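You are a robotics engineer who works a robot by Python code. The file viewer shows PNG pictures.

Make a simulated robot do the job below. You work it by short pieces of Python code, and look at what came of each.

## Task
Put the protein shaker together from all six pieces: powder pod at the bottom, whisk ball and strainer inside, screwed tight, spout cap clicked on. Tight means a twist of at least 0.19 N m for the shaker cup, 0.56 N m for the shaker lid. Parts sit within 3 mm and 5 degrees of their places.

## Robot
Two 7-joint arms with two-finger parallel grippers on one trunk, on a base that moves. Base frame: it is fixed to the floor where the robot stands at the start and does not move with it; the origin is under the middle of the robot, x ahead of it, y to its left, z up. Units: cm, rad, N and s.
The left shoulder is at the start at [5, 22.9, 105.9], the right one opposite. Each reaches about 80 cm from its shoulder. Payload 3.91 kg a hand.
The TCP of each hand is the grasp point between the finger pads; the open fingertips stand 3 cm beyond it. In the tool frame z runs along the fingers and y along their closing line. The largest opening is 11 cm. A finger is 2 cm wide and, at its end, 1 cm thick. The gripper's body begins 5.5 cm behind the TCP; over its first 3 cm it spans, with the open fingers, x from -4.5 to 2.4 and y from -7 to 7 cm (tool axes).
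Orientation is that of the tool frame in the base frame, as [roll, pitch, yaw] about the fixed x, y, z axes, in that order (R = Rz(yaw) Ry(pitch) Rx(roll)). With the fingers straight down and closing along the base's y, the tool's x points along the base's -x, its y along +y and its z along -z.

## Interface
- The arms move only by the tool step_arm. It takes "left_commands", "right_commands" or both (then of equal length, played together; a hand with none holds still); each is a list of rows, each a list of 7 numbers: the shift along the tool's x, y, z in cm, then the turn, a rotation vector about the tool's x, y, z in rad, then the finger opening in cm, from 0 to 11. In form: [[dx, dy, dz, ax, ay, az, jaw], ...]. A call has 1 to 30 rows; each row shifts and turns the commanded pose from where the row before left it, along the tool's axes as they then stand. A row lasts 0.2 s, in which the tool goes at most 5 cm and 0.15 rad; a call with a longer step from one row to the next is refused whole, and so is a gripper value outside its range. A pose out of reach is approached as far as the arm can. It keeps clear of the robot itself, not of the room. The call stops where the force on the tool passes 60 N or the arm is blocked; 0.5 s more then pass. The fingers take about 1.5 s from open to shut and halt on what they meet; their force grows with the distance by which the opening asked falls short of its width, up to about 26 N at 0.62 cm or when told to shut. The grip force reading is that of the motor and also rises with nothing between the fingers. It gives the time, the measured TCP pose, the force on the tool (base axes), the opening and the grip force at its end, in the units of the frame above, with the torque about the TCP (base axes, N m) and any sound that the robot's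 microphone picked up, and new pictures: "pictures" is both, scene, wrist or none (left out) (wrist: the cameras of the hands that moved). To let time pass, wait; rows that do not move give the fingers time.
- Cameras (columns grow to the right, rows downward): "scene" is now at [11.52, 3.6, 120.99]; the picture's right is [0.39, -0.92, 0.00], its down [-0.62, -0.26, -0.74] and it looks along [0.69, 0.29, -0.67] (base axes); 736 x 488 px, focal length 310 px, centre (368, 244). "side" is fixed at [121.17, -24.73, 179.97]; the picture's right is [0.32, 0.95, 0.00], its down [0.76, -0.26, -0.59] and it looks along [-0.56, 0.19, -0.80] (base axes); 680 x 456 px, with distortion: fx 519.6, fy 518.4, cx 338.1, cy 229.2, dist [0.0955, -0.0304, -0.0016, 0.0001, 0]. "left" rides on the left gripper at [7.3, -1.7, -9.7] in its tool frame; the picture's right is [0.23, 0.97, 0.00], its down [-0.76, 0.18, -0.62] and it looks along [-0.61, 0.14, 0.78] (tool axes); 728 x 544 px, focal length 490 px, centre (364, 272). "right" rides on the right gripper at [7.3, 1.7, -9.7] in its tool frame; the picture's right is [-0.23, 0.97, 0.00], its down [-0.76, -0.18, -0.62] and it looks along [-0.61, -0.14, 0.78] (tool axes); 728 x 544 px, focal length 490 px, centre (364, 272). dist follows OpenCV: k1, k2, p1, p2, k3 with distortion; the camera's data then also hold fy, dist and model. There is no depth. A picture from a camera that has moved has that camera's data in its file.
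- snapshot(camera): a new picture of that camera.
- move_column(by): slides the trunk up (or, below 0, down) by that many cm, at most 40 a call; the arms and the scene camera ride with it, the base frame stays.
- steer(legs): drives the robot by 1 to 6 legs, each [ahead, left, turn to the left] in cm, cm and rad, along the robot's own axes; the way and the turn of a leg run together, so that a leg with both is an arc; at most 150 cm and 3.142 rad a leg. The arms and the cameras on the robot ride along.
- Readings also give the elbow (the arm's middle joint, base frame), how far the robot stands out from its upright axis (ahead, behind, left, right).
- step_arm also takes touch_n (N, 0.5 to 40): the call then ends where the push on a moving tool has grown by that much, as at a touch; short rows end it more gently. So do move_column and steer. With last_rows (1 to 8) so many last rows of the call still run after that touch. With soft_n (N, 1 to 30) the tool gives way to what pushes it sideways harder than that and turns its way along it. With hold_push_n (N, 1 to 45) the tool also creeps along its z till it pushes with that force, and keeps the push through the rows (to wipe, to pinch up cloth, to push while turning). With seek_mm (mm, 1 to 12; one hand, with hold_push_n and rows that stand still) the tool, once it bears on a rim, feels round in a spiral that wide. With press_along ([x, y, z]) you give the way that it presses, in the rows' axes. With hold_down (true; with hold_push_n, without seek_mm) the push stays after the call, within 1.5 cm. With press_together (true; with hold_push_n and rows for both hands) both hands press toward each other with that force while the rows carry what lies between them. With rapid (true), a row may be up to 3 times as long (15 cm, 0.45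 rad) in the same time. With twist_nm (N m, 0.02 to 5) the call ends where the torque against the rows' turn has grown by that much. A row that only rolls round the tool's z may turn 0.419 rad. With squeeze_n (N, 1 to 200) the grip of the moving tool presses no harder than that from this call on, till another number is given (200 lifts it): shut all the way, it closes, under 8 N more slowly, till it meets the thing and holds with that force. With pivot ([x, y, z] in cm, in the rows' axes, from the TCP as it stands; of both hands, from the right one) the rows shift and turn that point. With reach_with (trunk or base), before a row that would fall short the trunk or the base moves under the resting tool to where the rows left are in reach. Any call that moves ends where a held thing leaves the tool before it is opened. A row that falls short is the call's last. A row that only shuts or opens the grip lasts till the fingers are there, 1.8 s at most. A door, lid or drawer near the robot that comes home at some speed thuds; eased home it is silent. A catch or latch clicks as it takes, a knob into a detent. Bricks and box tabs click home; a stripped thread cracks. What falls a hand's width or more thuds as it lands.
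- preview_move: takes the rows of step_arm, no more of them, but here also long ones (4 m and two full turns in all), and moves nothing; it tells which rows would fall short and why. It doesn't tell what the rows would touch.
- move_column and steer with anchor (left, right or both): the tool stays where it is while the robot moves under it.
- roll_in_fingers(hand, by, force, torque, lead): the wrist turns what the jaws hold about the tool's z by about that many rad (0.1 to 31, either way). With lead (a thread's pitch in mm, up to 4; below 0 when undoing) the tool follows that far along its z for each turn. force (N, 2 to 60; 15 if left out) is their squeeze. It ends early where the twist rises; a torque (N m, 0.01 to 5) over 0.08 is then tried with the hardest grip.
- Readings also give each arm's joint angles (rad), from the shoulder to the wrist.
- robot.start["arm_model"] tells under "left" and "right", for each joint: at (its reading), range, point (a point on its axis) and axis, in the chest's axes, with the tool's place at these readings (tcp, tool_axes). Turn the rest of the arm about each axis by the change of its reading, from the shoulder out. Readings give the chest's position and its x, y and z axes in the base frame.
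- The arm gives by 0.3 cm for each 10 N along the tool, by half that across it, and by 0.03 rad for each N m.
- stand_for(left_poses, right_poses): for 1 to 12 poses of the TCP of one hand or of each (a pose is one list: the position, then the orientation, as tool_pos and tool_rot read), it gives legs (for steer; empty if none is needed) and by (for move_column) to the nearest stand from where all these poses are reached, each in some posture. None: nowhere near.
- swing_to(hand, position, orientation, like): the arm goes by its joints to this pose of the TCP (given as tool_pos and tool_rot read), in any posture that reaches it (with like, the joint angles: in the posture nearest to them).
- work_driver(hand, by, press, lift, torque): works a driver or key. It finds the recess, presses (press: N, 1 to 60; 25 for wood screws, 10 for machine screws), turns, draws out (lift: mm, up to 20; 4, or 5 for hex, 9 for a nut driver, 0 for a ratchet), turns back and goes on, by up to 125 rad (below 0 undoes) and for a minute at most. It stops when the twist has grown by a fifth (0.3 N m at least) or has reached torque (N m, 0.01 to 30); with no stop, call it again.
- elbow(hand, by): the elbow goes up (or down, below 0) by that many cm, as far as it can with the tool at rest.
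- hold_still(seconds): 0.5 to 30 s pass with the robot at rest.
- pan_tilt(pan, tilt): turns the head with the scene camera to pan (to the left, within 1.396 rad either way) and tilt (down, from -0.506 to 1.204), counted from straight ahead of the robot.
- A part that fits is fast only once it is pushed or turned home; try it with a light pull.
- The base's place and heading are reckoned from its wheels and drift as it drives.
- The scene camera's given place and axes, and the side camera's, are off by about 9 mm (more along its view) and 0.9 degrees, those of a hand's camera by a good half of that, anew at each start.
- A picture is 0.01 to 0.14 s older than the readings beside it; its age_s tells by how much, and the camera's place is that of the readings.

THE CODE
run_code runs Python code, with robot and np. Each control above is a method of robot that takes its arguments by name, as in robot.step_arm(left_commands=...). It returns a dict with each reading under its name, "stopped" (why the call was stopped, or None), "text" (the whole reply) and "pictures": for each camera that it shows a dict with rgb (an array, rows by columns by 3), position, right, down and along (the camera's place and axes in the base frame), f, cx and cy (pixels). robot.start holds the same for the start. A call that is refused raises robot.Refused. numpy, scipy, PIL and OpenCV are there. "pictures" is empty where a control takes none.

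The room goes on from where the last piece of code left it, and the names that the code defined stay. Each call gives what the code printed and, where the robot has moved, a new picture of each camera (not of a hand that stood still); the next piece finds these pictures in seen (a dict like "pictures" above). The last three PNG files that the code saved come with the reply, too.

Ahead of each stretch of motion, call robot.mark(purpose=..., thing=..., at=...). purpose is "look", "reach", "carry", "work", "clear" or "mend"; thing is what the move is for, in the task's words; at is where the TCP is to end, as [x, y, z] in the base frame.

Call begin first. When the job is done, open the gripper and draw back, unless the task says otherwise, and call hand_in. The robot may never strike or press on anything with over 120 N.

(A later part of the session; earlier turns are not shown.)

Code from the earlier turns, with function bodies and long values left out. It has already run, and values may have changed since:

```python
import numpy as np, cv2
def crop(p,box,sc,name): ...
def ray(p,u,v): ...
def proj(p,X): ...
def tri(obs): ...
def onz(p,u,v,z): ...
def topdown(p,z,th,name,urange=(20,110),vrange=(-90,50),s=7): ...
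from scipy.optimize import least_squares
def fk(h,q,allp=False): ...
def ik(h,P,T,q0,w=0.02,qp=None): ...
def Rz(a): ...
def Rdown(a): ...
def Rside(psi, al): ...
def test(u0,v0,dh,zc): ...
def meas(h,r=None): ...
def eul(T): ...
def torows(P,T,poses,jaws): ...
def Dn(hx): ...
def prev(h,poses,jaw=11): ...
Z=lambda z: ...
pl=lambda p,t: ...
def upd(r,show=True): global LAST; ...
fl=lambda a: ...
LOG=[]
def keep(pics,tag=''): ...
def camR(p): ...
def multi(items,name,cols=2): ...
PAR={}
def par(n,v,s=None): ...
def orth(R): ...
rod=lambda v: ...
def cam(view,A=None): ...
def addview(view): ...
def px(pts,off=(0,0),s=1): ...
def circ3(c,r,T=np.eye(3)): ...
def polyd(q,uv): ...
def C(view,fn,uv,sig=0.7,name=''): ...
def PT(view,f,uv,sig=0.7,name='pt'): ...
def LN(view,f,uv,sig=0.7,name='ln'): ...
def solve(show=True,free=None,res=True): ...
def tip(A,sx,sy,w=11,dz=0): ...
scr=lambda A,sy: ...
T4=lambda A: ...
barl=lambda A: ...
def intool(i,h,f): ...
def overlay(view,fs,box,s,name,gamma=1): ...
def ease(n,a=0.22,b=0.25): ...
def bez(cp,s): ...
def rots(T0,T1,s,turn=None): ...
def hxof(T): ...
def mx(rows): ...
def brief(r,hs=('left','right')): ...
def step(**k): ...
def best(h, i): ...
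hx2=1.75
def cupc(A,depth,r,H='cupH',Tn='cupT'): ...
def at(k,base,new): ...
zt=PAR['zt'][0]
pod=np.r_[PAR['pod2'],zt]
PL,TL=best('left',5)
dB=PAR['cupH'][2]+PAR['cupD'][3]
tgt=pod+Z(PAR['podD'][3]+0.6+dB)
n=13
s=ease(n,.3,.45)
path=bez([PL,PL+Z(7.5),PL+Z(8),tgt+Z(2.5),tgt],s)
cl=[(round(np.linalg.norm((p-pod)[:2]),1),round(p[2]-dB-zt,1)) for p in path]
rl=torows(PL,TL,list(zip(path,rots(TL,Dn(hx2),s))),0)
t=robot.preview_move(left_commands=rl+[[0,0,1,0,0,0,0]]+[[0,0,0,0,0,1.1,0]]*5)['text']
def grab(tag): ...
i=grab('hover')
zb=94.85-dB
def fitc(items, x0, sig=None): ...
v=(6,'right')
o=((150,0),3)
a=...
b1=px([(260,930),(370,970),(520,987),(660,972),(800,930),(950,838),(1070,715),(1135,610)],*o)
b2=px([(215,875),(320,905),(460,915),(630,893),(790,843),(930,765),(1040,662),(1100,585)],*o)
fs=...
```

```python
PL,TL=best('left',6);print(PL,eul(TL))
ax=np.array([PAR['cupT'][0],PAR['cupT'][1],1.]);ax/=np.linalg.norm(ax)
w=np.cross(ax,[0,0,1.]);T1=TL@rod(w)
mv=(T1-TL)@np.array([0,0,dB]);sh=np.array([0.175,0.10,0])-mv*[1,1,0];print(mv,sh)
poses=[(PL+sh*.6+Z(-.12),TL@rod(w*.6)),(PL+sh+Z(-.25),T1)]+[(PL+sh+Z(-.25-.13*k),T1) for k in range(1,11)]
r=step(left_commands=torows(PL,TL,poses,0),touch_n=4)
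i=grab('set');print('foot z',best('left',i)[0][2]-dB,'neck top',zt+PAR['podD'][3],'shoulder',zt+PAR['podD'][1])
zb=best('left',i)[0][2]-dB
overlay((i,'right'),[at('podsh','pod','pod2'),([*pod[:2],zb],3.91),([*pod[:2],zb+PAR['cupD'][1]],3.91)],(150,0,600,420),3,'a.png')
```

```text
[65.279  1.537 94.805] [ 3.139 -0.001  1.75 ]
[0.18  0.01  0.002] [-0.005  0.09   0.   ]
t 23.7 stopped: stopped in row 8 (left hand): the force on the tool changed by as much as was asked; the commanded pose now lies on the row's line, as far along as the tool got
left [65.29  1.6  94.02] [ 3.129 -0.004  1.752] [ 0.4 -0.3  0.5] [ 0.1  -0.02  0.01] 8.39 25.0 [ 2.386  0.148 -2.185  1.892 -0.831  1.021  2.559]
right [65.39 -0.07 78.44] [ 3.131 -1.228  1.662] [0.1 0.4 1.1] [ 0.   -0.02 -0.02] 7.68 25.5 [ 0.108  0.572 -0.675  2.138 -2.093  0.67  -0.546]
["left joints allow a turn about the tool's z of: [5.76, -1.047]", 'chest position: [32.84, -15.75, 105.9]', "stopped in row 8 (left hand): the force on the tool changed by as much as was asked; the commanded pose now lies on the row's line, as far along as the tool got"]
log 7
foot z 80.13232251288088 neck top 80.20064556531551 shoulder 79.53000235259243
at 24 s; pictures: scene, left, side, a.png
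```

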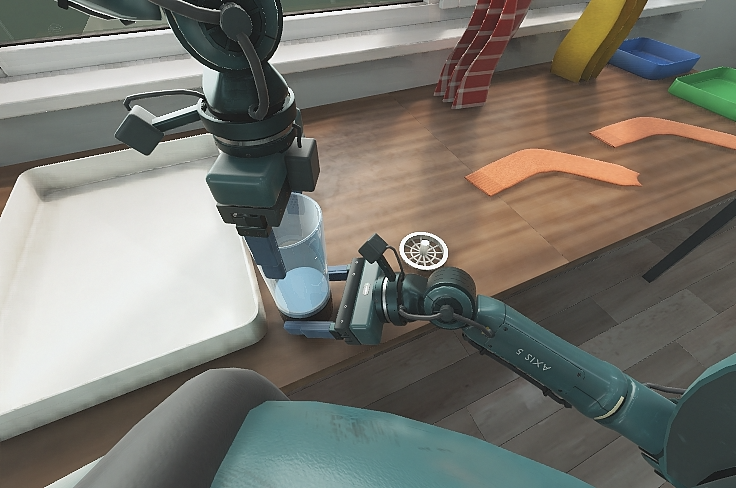

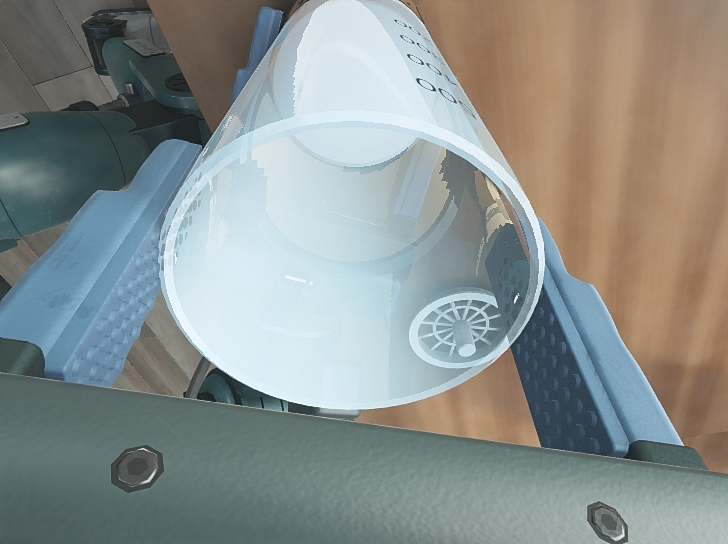

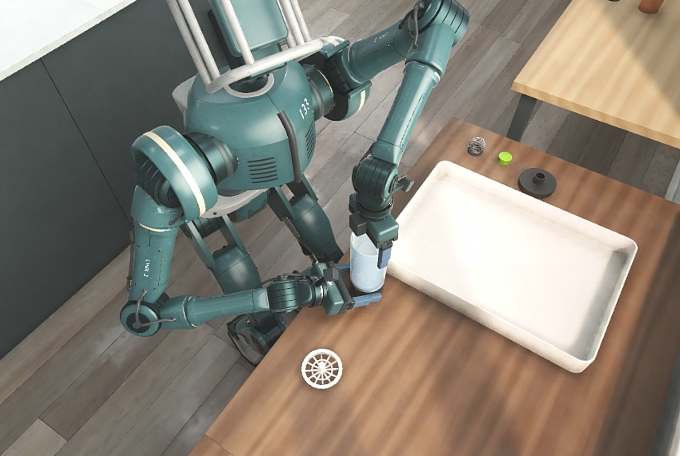

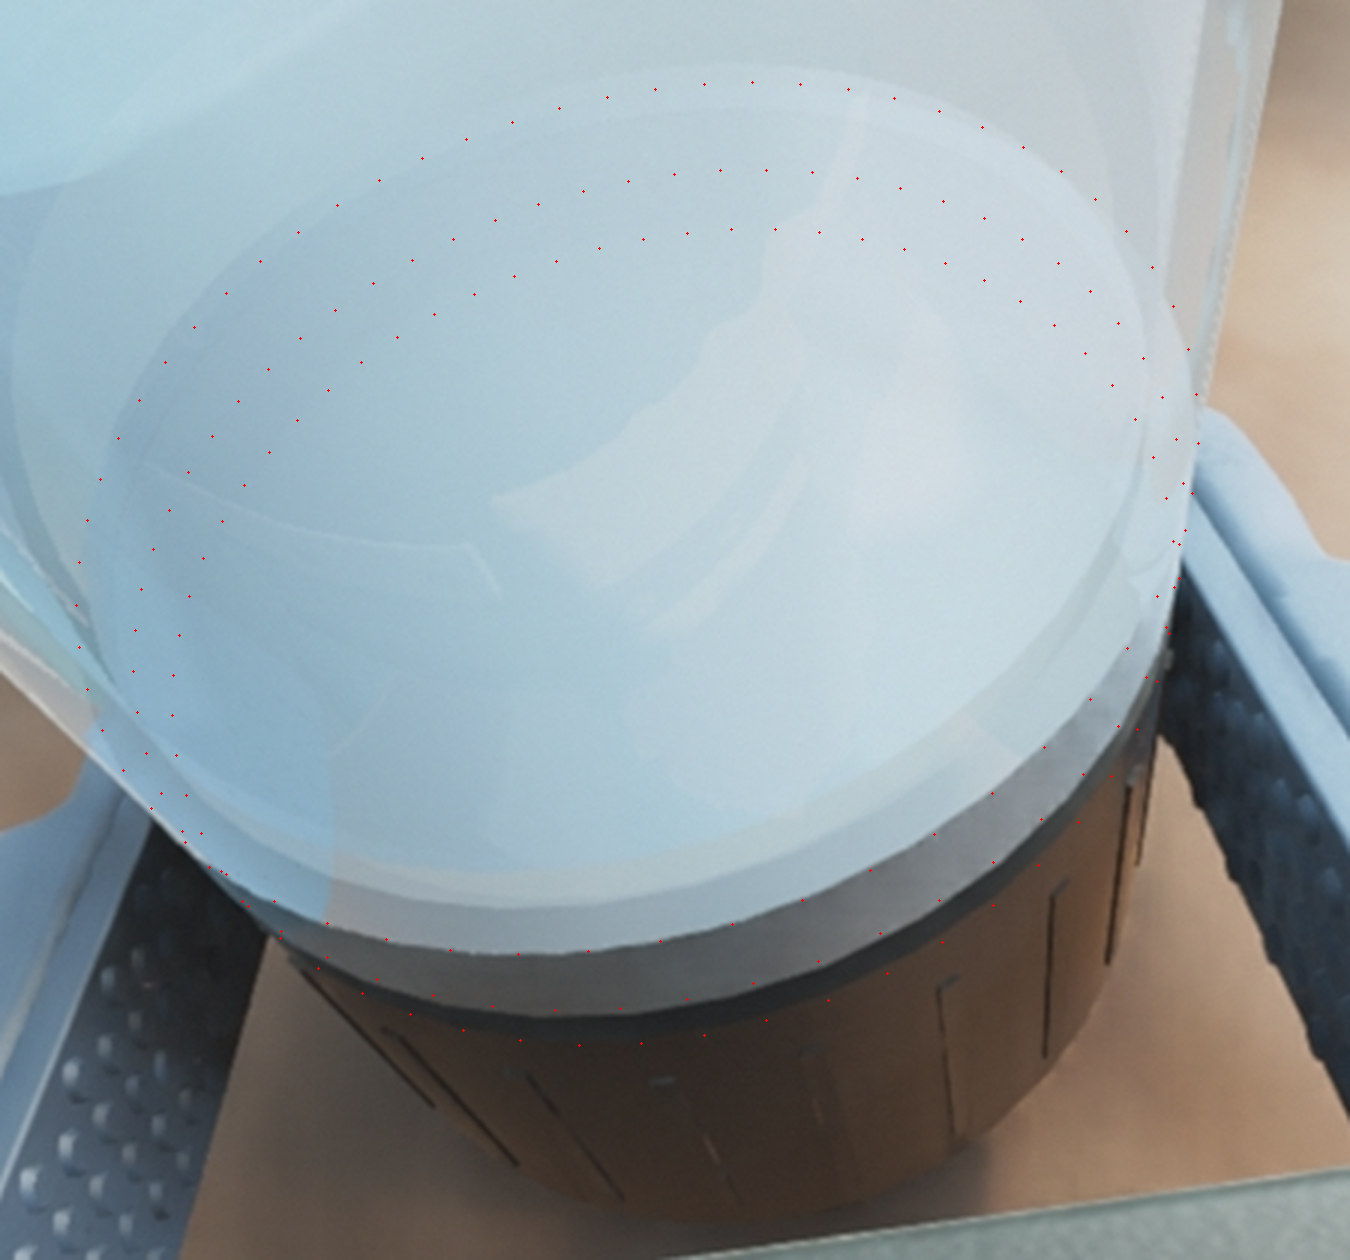

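```python
robot.mark(purpose='work',thing='shaker cup',at=fl(pod+Z(PAR['podD'][1]+dB)))
r=step(left_commands=[[0,0,0,*fl(ax*a),0] for a in [.05,.1]+[.148]*24],hold_push_n=5,twist_nm=0.2)
i=grab('screw1');zb=best('left',i)[0][2]-dB;print('foot z',zb)
overlay((i,'right'),[at('podsh','pod','pod2'),([*pod[:2],zb],3.91),([*pod[:2],zb+PAR['cupD'][1]],3.91)],(150,0,600,420),3,'a.png')
```

```text
t 29.4 stopped: None
left [65.35  1.47 93.89] [ 3.133  0.006 -1.956] [ 1.5 -2.4  2.5] [-0.14 -0.16  0.03] 8.39 26.2 [ 1.887  0.323 -1.674  1.878 -1.281  1.494 -0.89 ]
right [65.38 -0.05 78.44] [ 3.133 -1.229  1.66 ] [-0.6  2.8  1.9] [-0.03 -0.02  0.01] 7.68 26.1 [ 0.108  0.571 -0.675  2.138 -2.093  0.668 -0.546]
["left joints allow a turn about the tool's z of: [2.094, -4.712]", 'chest position: [32.82, -15.76, 105.9]']
log 8
foot z 79.85660007916132
at 29 s; pictures: scene, left, side, a.png
```

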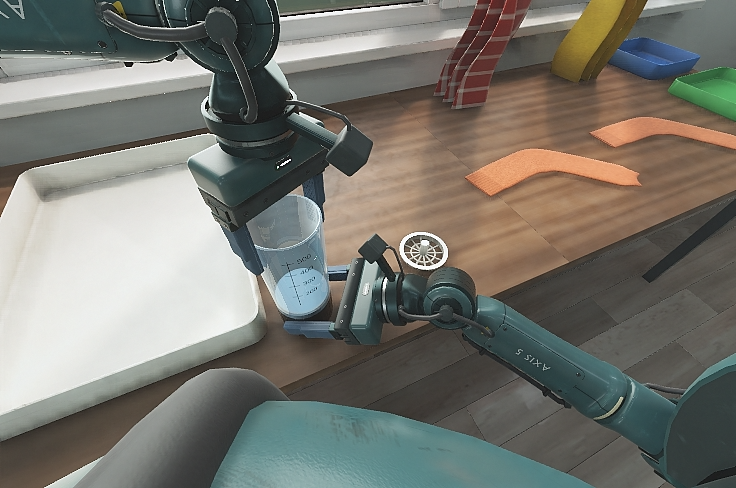

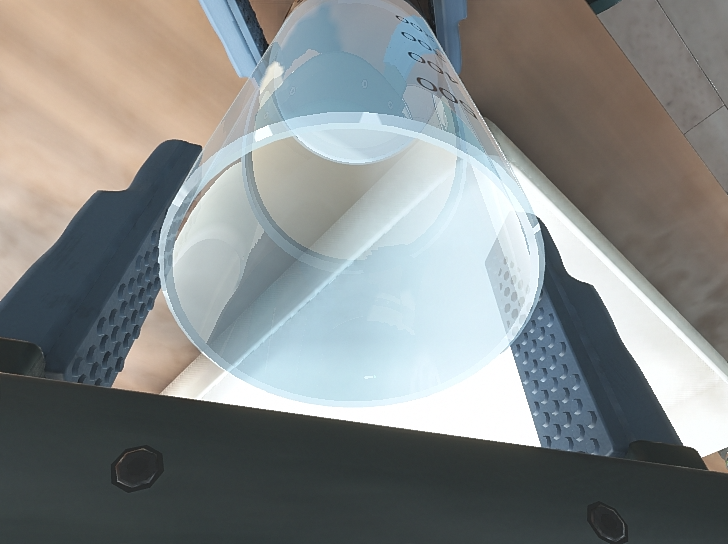

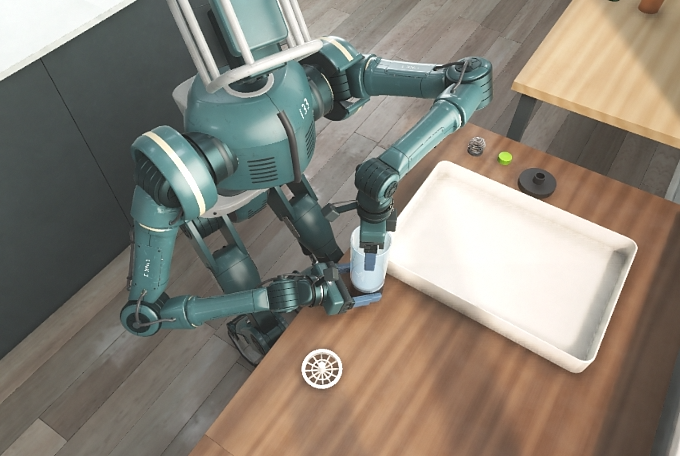

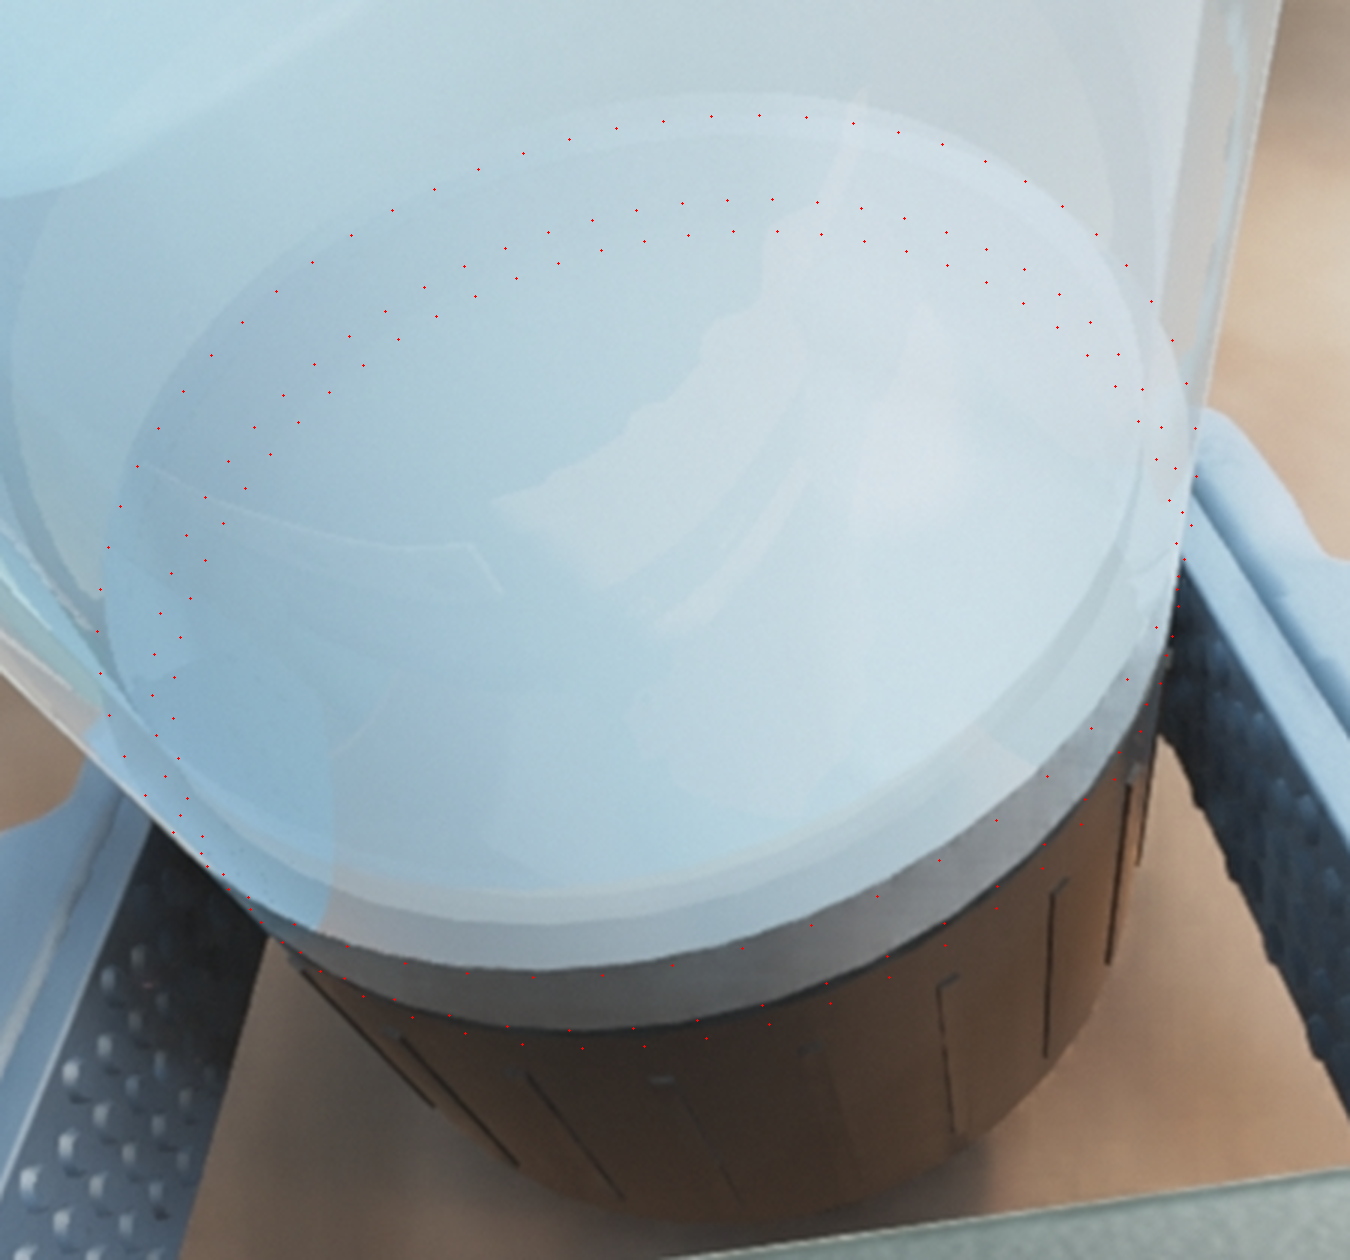

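```python
PL,TL=best('left',8);ax=TL.T@[0,0,-1.];print(ax)
r=step(left_commands=[[0,0,0,*fl(ax*a),0] for a in [.05]+[.09]*21],hold_push_n=5,twist_nm=0.28)
i=grab('screw2');zb=best('left',i)[0][2]-dB;print('foot z',zb)
multi([(LOG[k]['pics']['right'],(220,250,550,400),4) for k in (7,8,i)],'a.png',1)
```

```text
[ 0.007 -0.01   1.   ]
t 34.3 stopped: None
left [65.33  1.69 93.85] [3.135 0.004 2.384] [ 0.3 -0.5  2.4] [ 0.03 -0.13  0.05] 8.39 25.3 [ 1.733  0.337 -1.515  1.894 -1.4    1.623 -2.793]
right [65.38 -0.05 78.44] [ 3.138 -1.226  1.654] [-0.3 -0.1  0.2] [ 0.    0.01 -0.02] 7.68 25.8 [ 0.108  0.571 -0.675  2.138 -2.093  0.67  -0.543]
["left joints allow a turn about the tool's z of: [0.175, -6.283]", 'chest position: [32.83, -15.76, 105.9]']
log 9
foot z 79.8400052983567
at 34 s; pictures: scene, left, side, a.png
```

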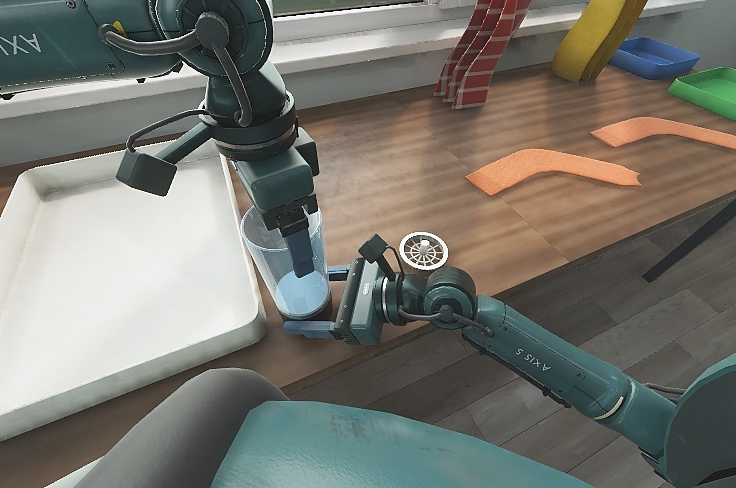

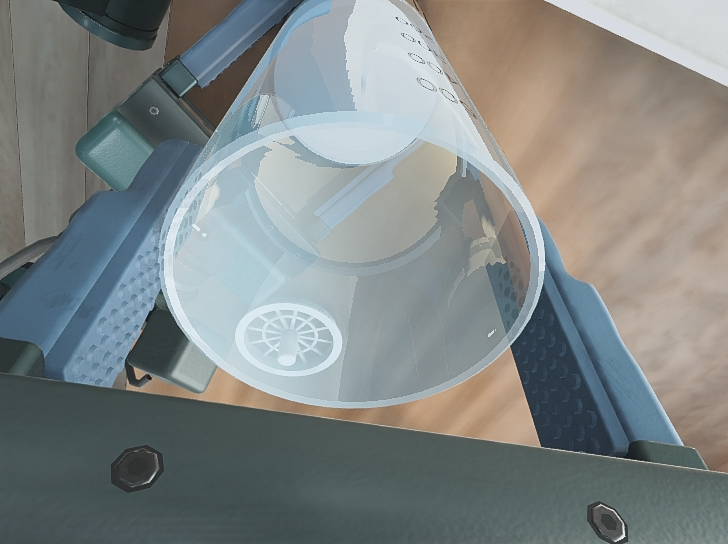

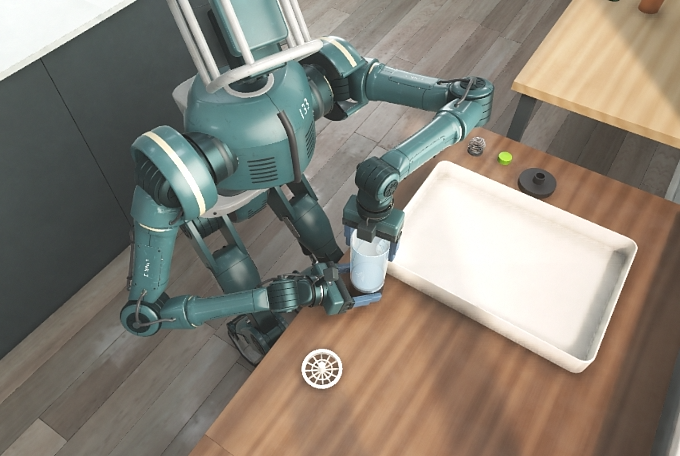

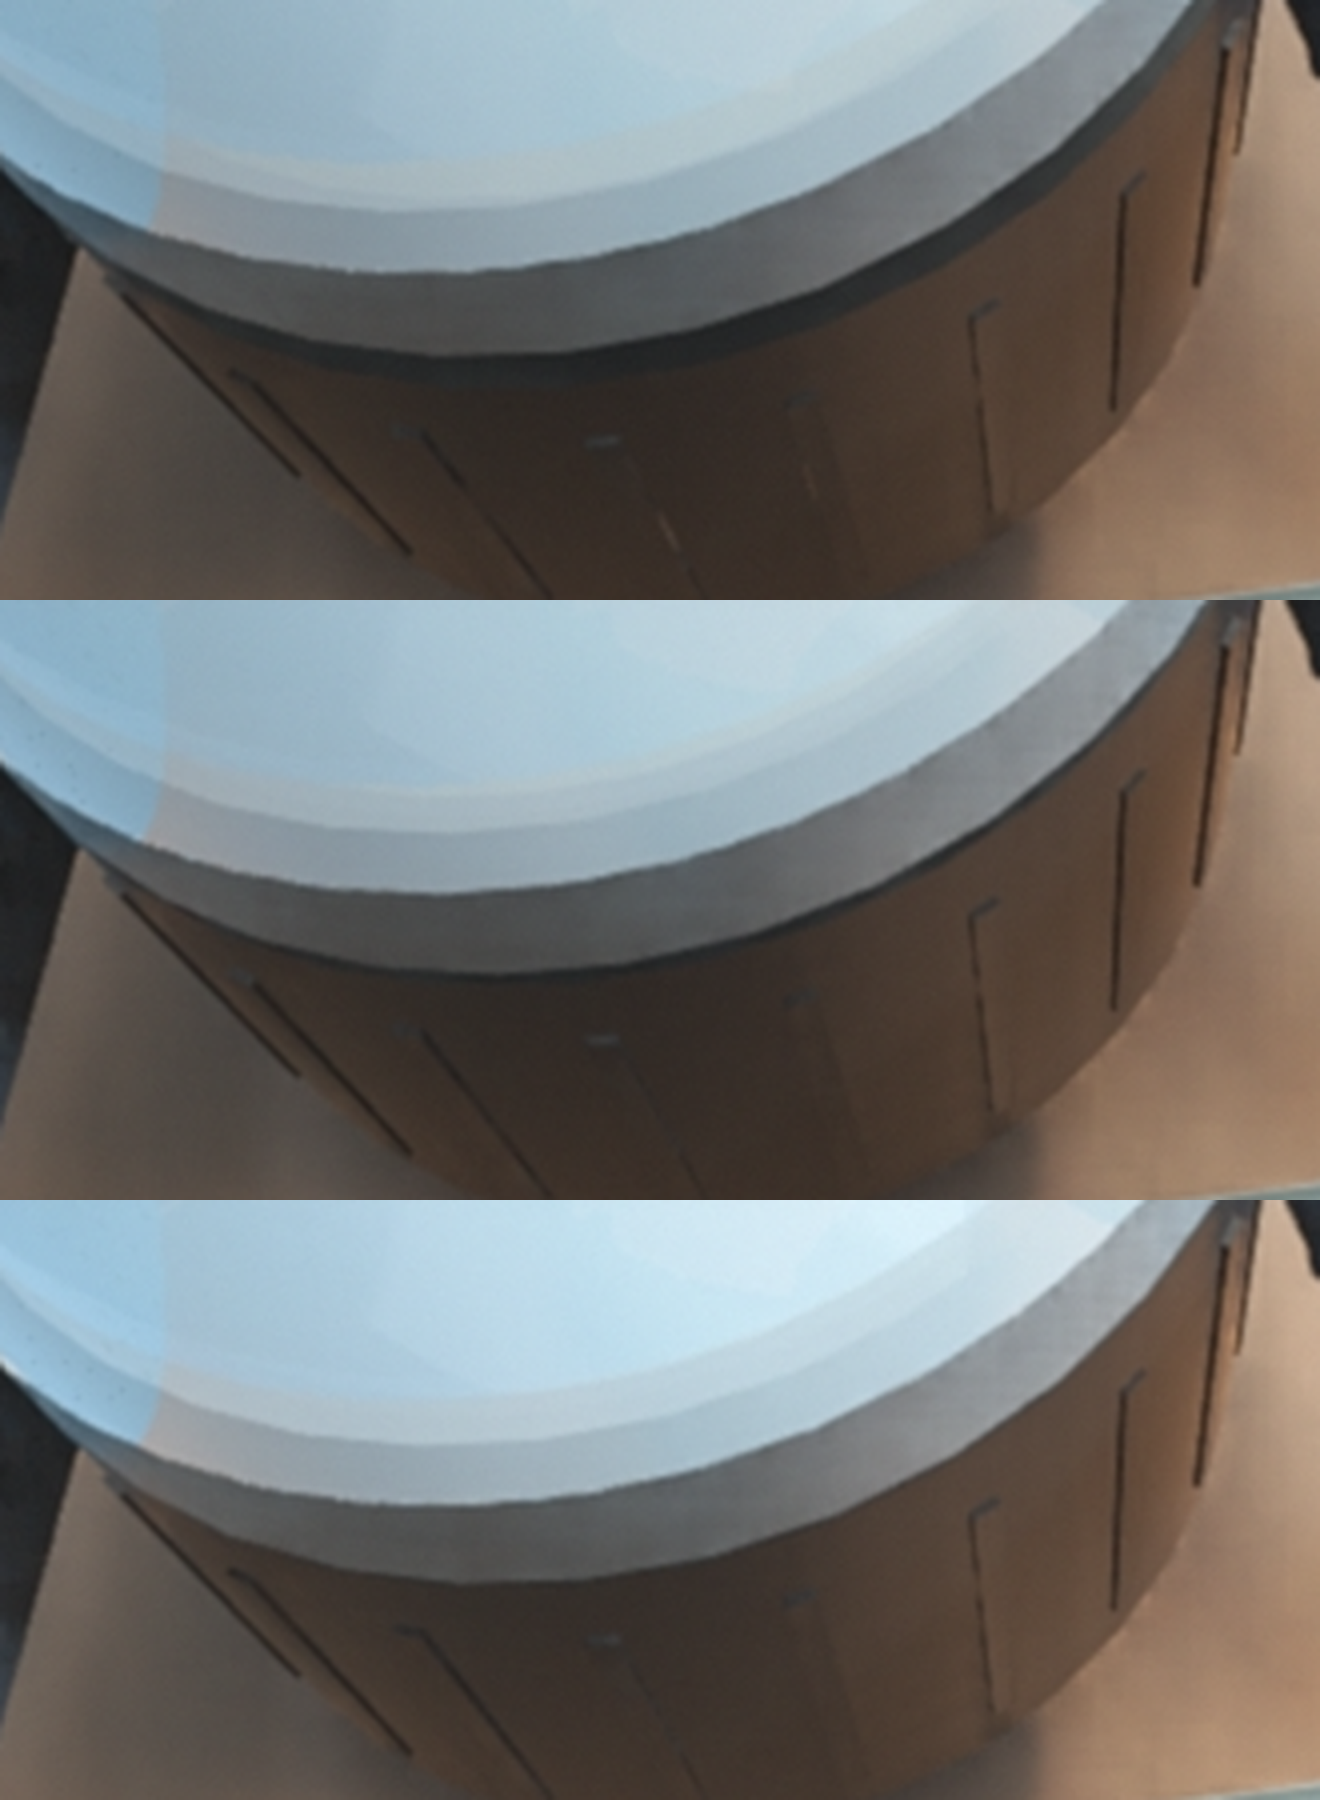

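```python
for k in (6,7,8,9): print(best('left',k)[0],eul(best('left',k)[1]))
PL,TL=best('left',9)
rows=[[0,0,0,0,0,0,9.7]]+torows(PL,TL,[(np.array([65.32,1.56,PL[2]+0.1]),Dn(hxof(TL)+0.14))],9.7)+[[0,0,0,0,0,-a,9.7] for a in [.3]+[.41]*8+[.28,.14]]+[[0]*7]
r=step(left_commands=rows)
r=step(left_commands=[[0,0,0,0,0,a,0] for a in [.05]+[.09]*29],hold_push_n=4,twist_nm=0.28)
i=grab('screw3');zb=best('left',i)[0][2]-dB;print('foot z',zb)
multi([(LOG[k]['pics']['right'],(220,250,550,400),4) for k in (9,i)],'a.png',1)
```

```text
[65.279  1.537 94.805] [ 3.139 -0.001  1.75 ]
[65.344  1.559 94.131] [ 3.129 -0.003  1.752]
[65.297  1.484 93.855] [ 3.132  0.007 -1.958]
[65.36   1.648 93.838] [3.135 0.006 2.383]
t 38.5 stopped: None
left [65.23  1.53 93.74] [3.139 0.    0.248] [ 0.1 -0.2  1. ] [-0.01  0.01 -0.03] 8.37 26.1 [ 2.023  0.307 -1.82   1.89  -1.185  1.347  1.274]
right [65.39 -0.06 78.44] [ 3.132 -1.23   1.662] [1.  0.6 0.4] [ 0.03  0.   -0.03] 7.68 25.7 [ 0.106  0.572 -0.675  2.136 -2.089  0.667 -0.55 ]
["left joints allow a turn about the tool's z of: [4.363, -2.443]", 'chest position: [32.89, -15.81, 105.88]']
t 40.7 stopped: stopped in row 7 (left hand): the torque grew by the amount asked; the commanded pose is now the measured one
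left [65.22  1.51 93.7 ] [-3.141  0.001 -0.222] [-0.6  0.2 -0.1] [ 0.    0.05 -0.24] 8.37 26.2 [ 1.97   0.318 -1.766  1.89  -1.227  1.398  0.826]
right [65.36 -0.08 78.43] [ 3.135 -1.23   1.661] [-0.1 -0.3 -0.2] [0.01 0.   0.24] 7.68 25.7 [ 0.106  0.574 -0.677  2.136 -2.084  0.663 -0.555]
["left joints allow a turn about the tool's z of: [3.84, -2.967]", 'chest position: [32.89, -15.81, 105.88]', 'stopped in row 7 (left hand): the torque grew by the amount asked; the commanded pose is now the measured one']
log 10
foot z 79.74930067327594
at 41 s; pictures: scene, left, side, a.png
```

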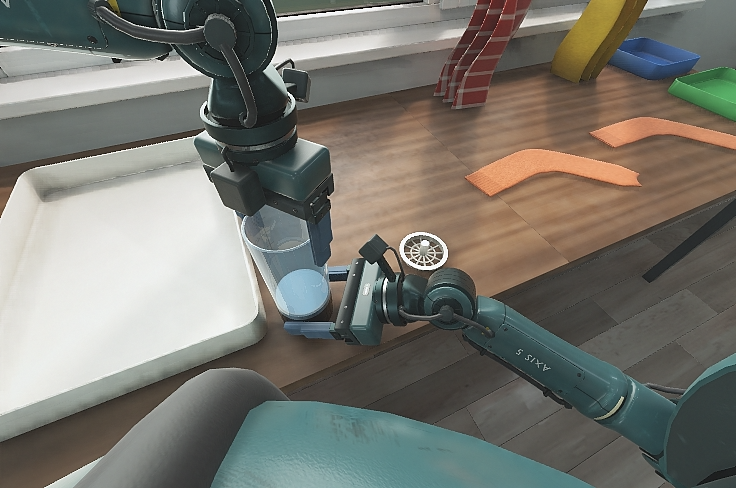

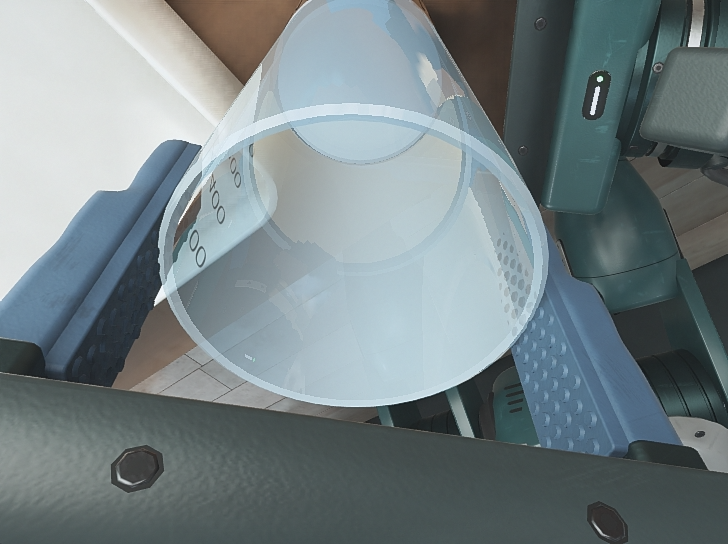

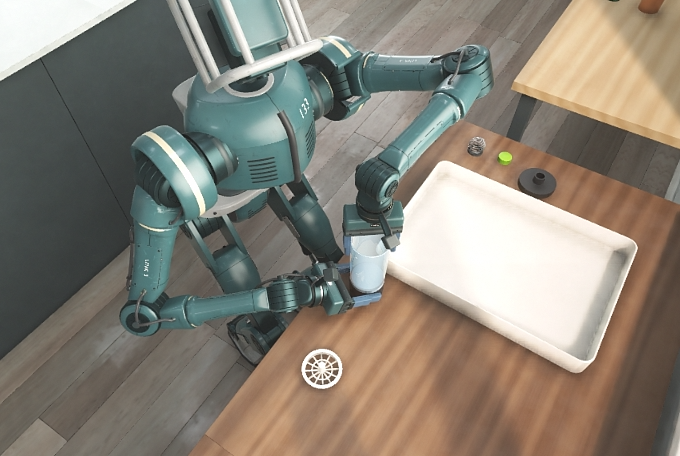

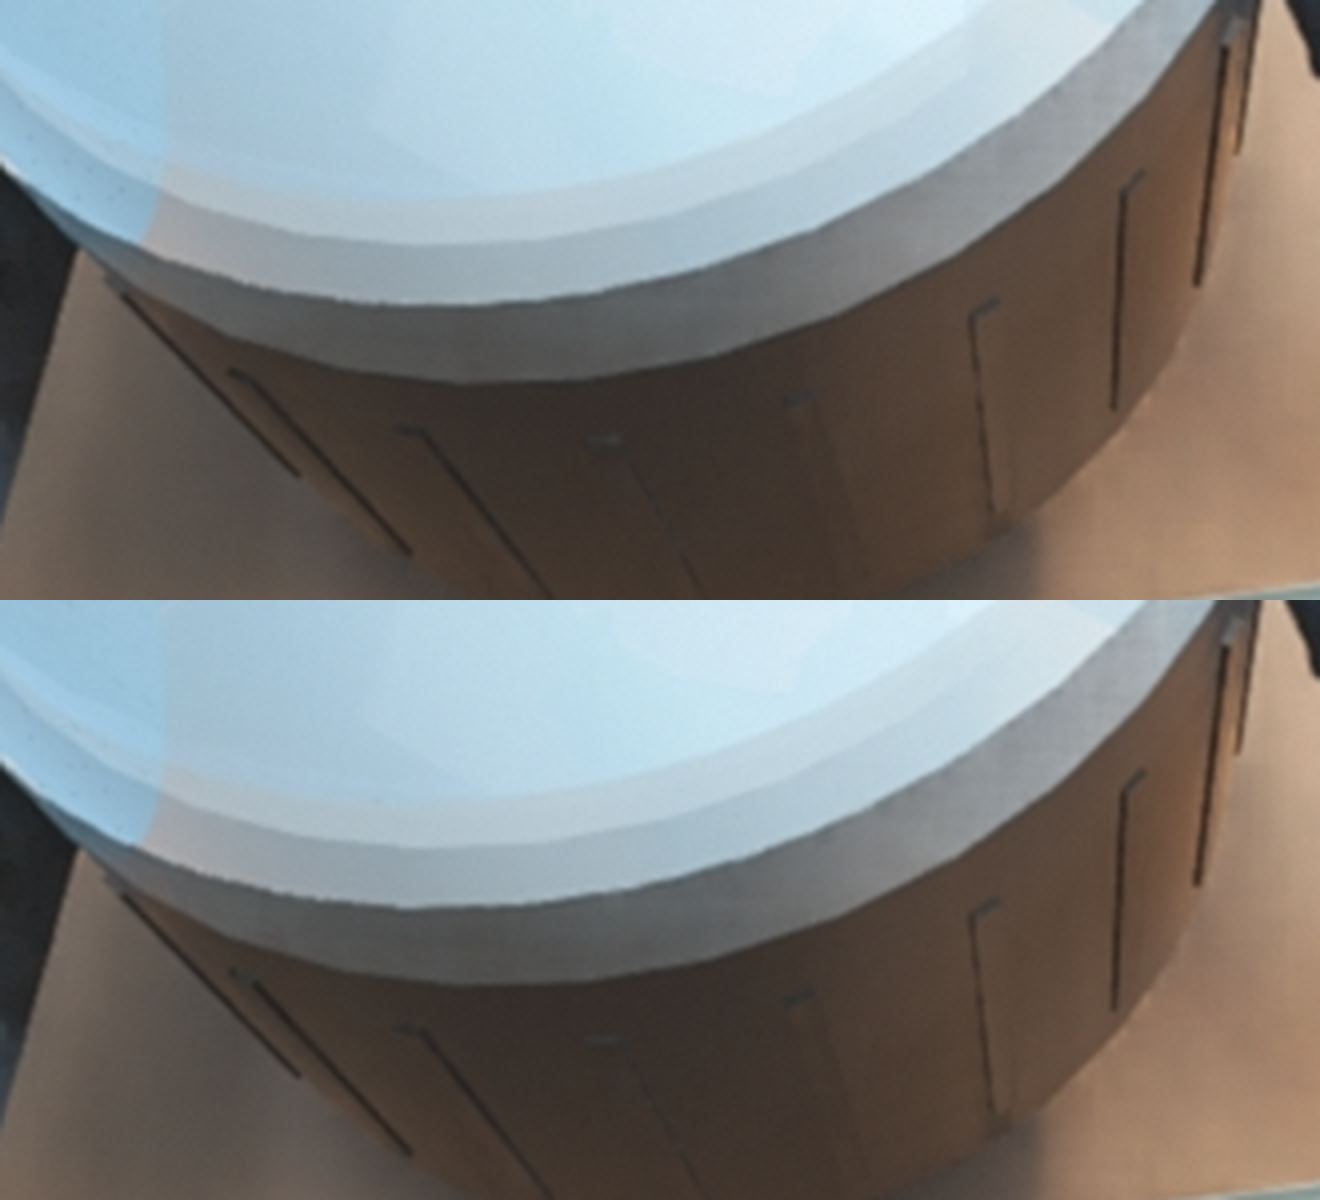

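```python
r=step(left_commands=[[0,0,0,0,0,0.02,0]]*4+[[0]*7]*2)
```

```text
t 41.9 stopped: None
left [65.27  1.51 93.7 ] [-3.14  -0.002 -0.283] [ 0.7 -1.5  0.1] [ 0.01 -0.02  0.36] 8.37 25.8 [ 1.963  0.318 -1.759  1.888 -1.232  1.403  0.766]
right [65.4  -0.09 78.43] [ 3.13  -1.23   1.646] [-0.8  0.2  0.5] [-0.03  0.   -0.31] 7.68 26.1 [ 0.093  0.565 -0.67   2.142 -2.117  0.663 -0.532]
["left joints allow a turn about the tool's z of: [3.84, -2.967]", 'chest position: [32.89, -15.81, 105.88]']
at 42 s; pictures: scene, left, side
```

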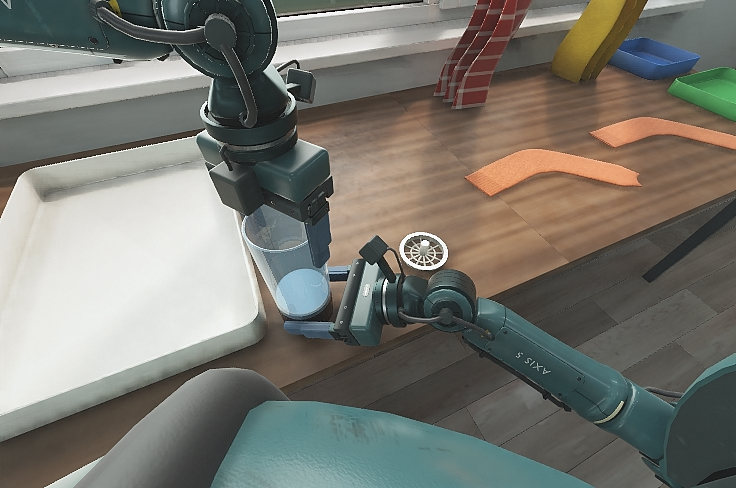

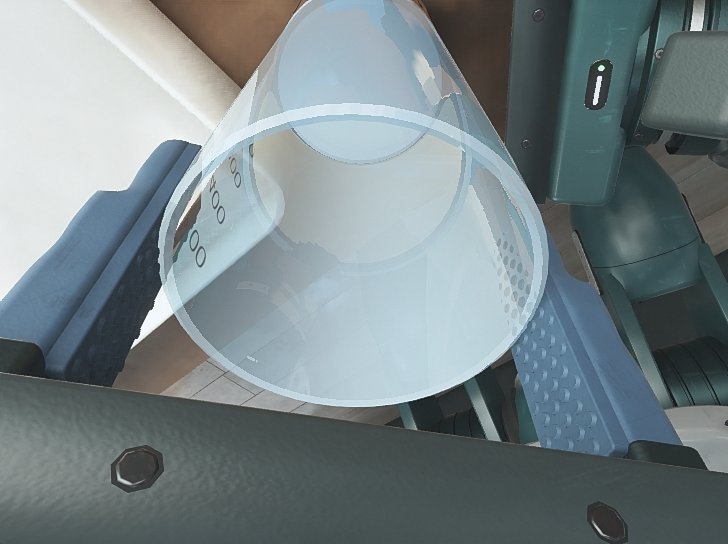

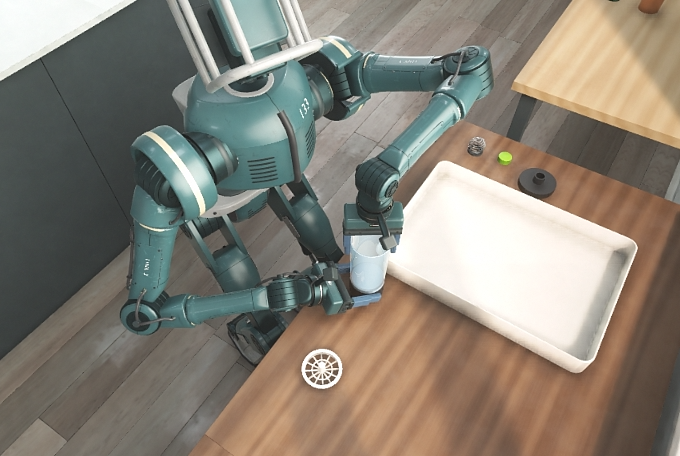

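```python
i=grab('tight')
def boxpts(x,y,z,d=0.7):
    g=np.meshgrid(*[np.linspace(a,b,max(2,int((b-a)/d)+1)) for a,b in (x,y,z)]);return np.stack([k.ravel() for k in g],1)
def handpts(h,w):
    sy=1 if h=='right' else -1
    L=[boxpts((-2.4,2.4),(-7,7),(-10.5,-5.5)),boxpts((-4.5,-2.4),(-2.2,2.2),(-11,-5.5)),boxpts((6,10),(sy*2-1.7,sy*2+1.7),(-12.7,-8.5)),boxpts((-3.6,3.6),(-3.6,3.6),(-22,-10.5),1.2)]
    for s in(1,-1):
        L+=[boxpts((-1,1),(w/2,w/2+1),(0,3),.5)*[1,s,1],boxpts((-1,1),(w/2,w/2+1.5),(-5.5,.4),.5)*[1,s,1]]
    return np.vstack(L)
def clear(h,poses,jaws,c,R0,R1,z0,z1):
    out=[]
    for (p,t),w in zip(poses,jaws):
        X=handpts(h,w)@t.T+p;rr_=np.linalg.norm(X[:,:2]-c[:2],axis=1)-(R0+(R1-R0)*np.clip((X[:,2]-z0)/(z1-z0),0,1));dz=X[:,2]-z1
        d=np.where((rr_>0)&(dz>0),np.hypot(rr_,dz),np.maximum(rr_,dz));out.append((d.min(),X[:,2].min()-zt))
    return np.array(out).T.round(1)
SH=np.array([65.29,1.52,zt]);rimz=zt+4.35+0.1+14.76
PL,TL=best('left',i);PR,TR=best('right',i)
n=24;s=ease(n,.3,.3)
ball=PAR['ball'].copy();pb=np.r_[ball[:2],zt+11]
pathL=bez([PL,PL+Z(9),PL+Z(9),PL+Z(9),PL+Z(9)+(pb-PL)*[.25,.25,0],pb+Z(10),pb],s)
sL=np.clip((s-.12)/.88,0,1);posesL=list(zip(pathL,rots(TL,Dn(0.55),sL)));jl=list(9.9+(7-9.9)*sL)
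st=np.r_[PAR['str'],zt];ps=st+Z(9)
pathR=bez([PR,PR-8*TR[:,2],PR-9*TR[:,2]+Z(1),ps+Z(3)+[-7,-1,0],ps],s)
sR=np.r_[np.zeros(6),ease(n-6,.3,.3)];posesR=list(zip(pathR,rots(TR,Dn(1.45),sR)));jr=list(9.5+(3.4-9.5)*np.clip((sR-.15)/.85,0,1))
print(clear('left',posesL,jl,SH,3.9,4.25,zt+4.4,rimz));print(clear('right',posesR,jr,SH,3.9,4.25,zt+4.4,rimz))
rl=[[0]*6+[9.9]]+torows(PL,TL,posesL,jl);rr=[[0]*6+[9.5]]+torows(PR,TR,posesR,jr);print(mx(rl),mx(rr))
print(robot.preview_move(left_commands=rl,right_commands=rr)['text'])
more=torows(*posesR[-1],[(st+Z(3.9),Dn(1.45)),(st+Z(24)+[-5,5,0],Dn(1.45)),(SH+Z(24),Dn(1.45))],0)
print(robot.preview_move(right_commands=rr+more)['text'])
c=cam(('tool','left'))
for uv in ((29,178),(63,176),(105,132),(0,203),(641,294),(615,282),(728,425)):
    o_,d_=ray(c,*uv);print(uv,[(o_+d_*(x-o_[0])/d_[0]).round(2) for x in (1.0,0.8)])
```

```text
log 11
[[ 0.7  0.7  0.7  1.   3.2  4.6  4.6  4.8  6.8  9.8 13.3 16.9 20.5 23.8 27.  30.4 33.9 37.  39.6 41.6 43.  43.7 43.9 43.9]
 [15.8 16.7 18.  20.  22.4 23.8 23.8 23.4 23.  22.4 21.7 21.  20.2 19.3 18.2 17.1 15.8 14.4 13.  11.6 10.3  9.1  8.3  8. ]]
[[ 0.8  0.8  0.8  0.8  0.9  1.1  1.6  2.2  2.9  3.6  4.2  5.   5.9  6.9  8.   9.2 10.6 11.2 11.2 11.2 11.2 11.2 11.1 11.1]
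 [ 0.9  1.   1.2  1.4  1.8  2.2  2.8  3.7  4.3  4.8  5.2  5.6  5.9  6.2  6.4  6.6  6.7  6.6  6.5  6.4  6.2  6.1  6.   6. ]]
(25, np.float64(3.96), np.float64(0.056)) (25, np.float64(1.5), np.float64(0.098))
every row is in reach
right hand would fall short: row 28 (row 28: the arm would meet the other arm; short by 9.4 cm and 0.0 rad; the last pose is in reach with the trunk moved by -20.0 cm; with reach_with the robot looks for a place from which the rows are in reach)
(29, 178) [array([ 1.  , -7.04, -0.  ]), array([ 0.8 , -7.23,  0.29])]
(63, 176) [array([ 1.  , -6.52,  0.31]), array([ 0.8 , -6.69,  0.61])]
(105, 132) [array([ 1.  , -6.58,  2.6 ]), array([ 0.8 , -6.75,  2.97])]
(0, 203) [array([ 1.  , -7.06, -1.01]), array([ 0.8 , -7.24, -0.75])]
(641, 294) [array([1.  , 7.01, 0.  ]), array([0.8 , 7.28, 0.29])]
(615, 282) [array([1.  , 6.44, 0.31]), array([0.8 , 6.69, 0.61])]
(728, 425) [array([ 1.  ,  7.01, -3.7 ]), array([ 0.8 ,  7.28, -3.53])]
at 42 s; pictures: scene, side
```

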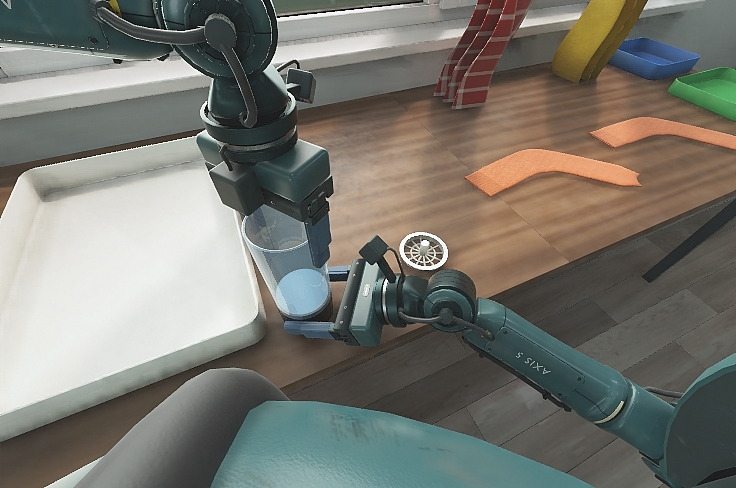

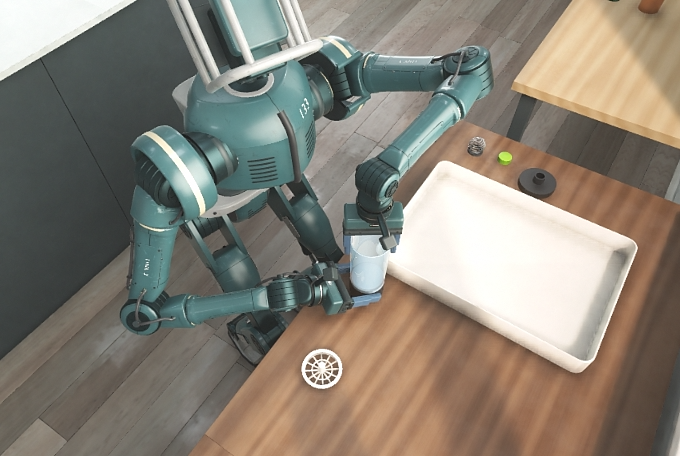

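```python
robot.mark(purpose='clear',thing='shaker cup and powder pod',at=fl(PL))
r=step(left_commands=rl[:1],right_commands=rr[:1])
robot.mark(purpose='reach',thing='whisk ball and strainer',at=fl(ball+Z(2)))
r=step(left_commands=rl[1:],right_commands=rr[1:])
i=grab('overball')
overlay((i,'right'),['strtop','post','strbot'],(200,0,560,330),3.5,'a.png',1.5)
crop(LOG[i]['pics']['left'],(250,30,480,260),5,'b.png');print(proj(cam((i,'left')),PAR['ball']))
```

```text
t 42.7 stopped: None
left [65.27  1.51 93.71] [-3.14   0.002 -0.291] [-0.5 -0.2 -0.3] [-0.03  0.    0.01] 9.86 0.0 [ 1.963  0.318 -1.759  1.888 -1.232  1.405  0.757]
right [65.42 -0.08 78.43] [ 3.131 -1.231  1.654] [0.8 0.1 0. ] [0.   0.01 0.01] 9.47 0.1 [ 0.101  0.571 -0.674  2.138 -2.1    0.663 -0.545]
["left joints allow a turn about the tool's z of: [3.84, -2.967]", "right joints allow a turn about the tool's z of: [2.618, -3.491]", 'chest position: [32.89, -15.81, 105.88]']
t 48.0 stopped: None
left [32.98 46.61 86.3 ] [3.141 0.004 0.538] [-0.4 -0.3 -0.2] [ 0.   -0.03 -0.01] 7.1 0.0 [ 2.073  1.899 -1.948  1.843 -1.695  1.716  0.045]
right [ 81.12 -13.93  84.14] [3.14  0.003 1.461] [-0.3 -0.4  1.1] [-0.02  0.02  0.02] 3.31 0.0 [ 1.1    0.757 -1.058  1.873 -1.852  1.834 -0.012]
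["left joints allow a turn about the tool's z of: [2.967, -2.967]", "right joints allow a turn about the tool's z of: [2.967, -2.967]", 'chest position: [32.89, -15.81, 105.84]']
log 12
[[357.577 142.764]]
at 48 s; pictures: scene, right, left, side, a.png, b.png
```

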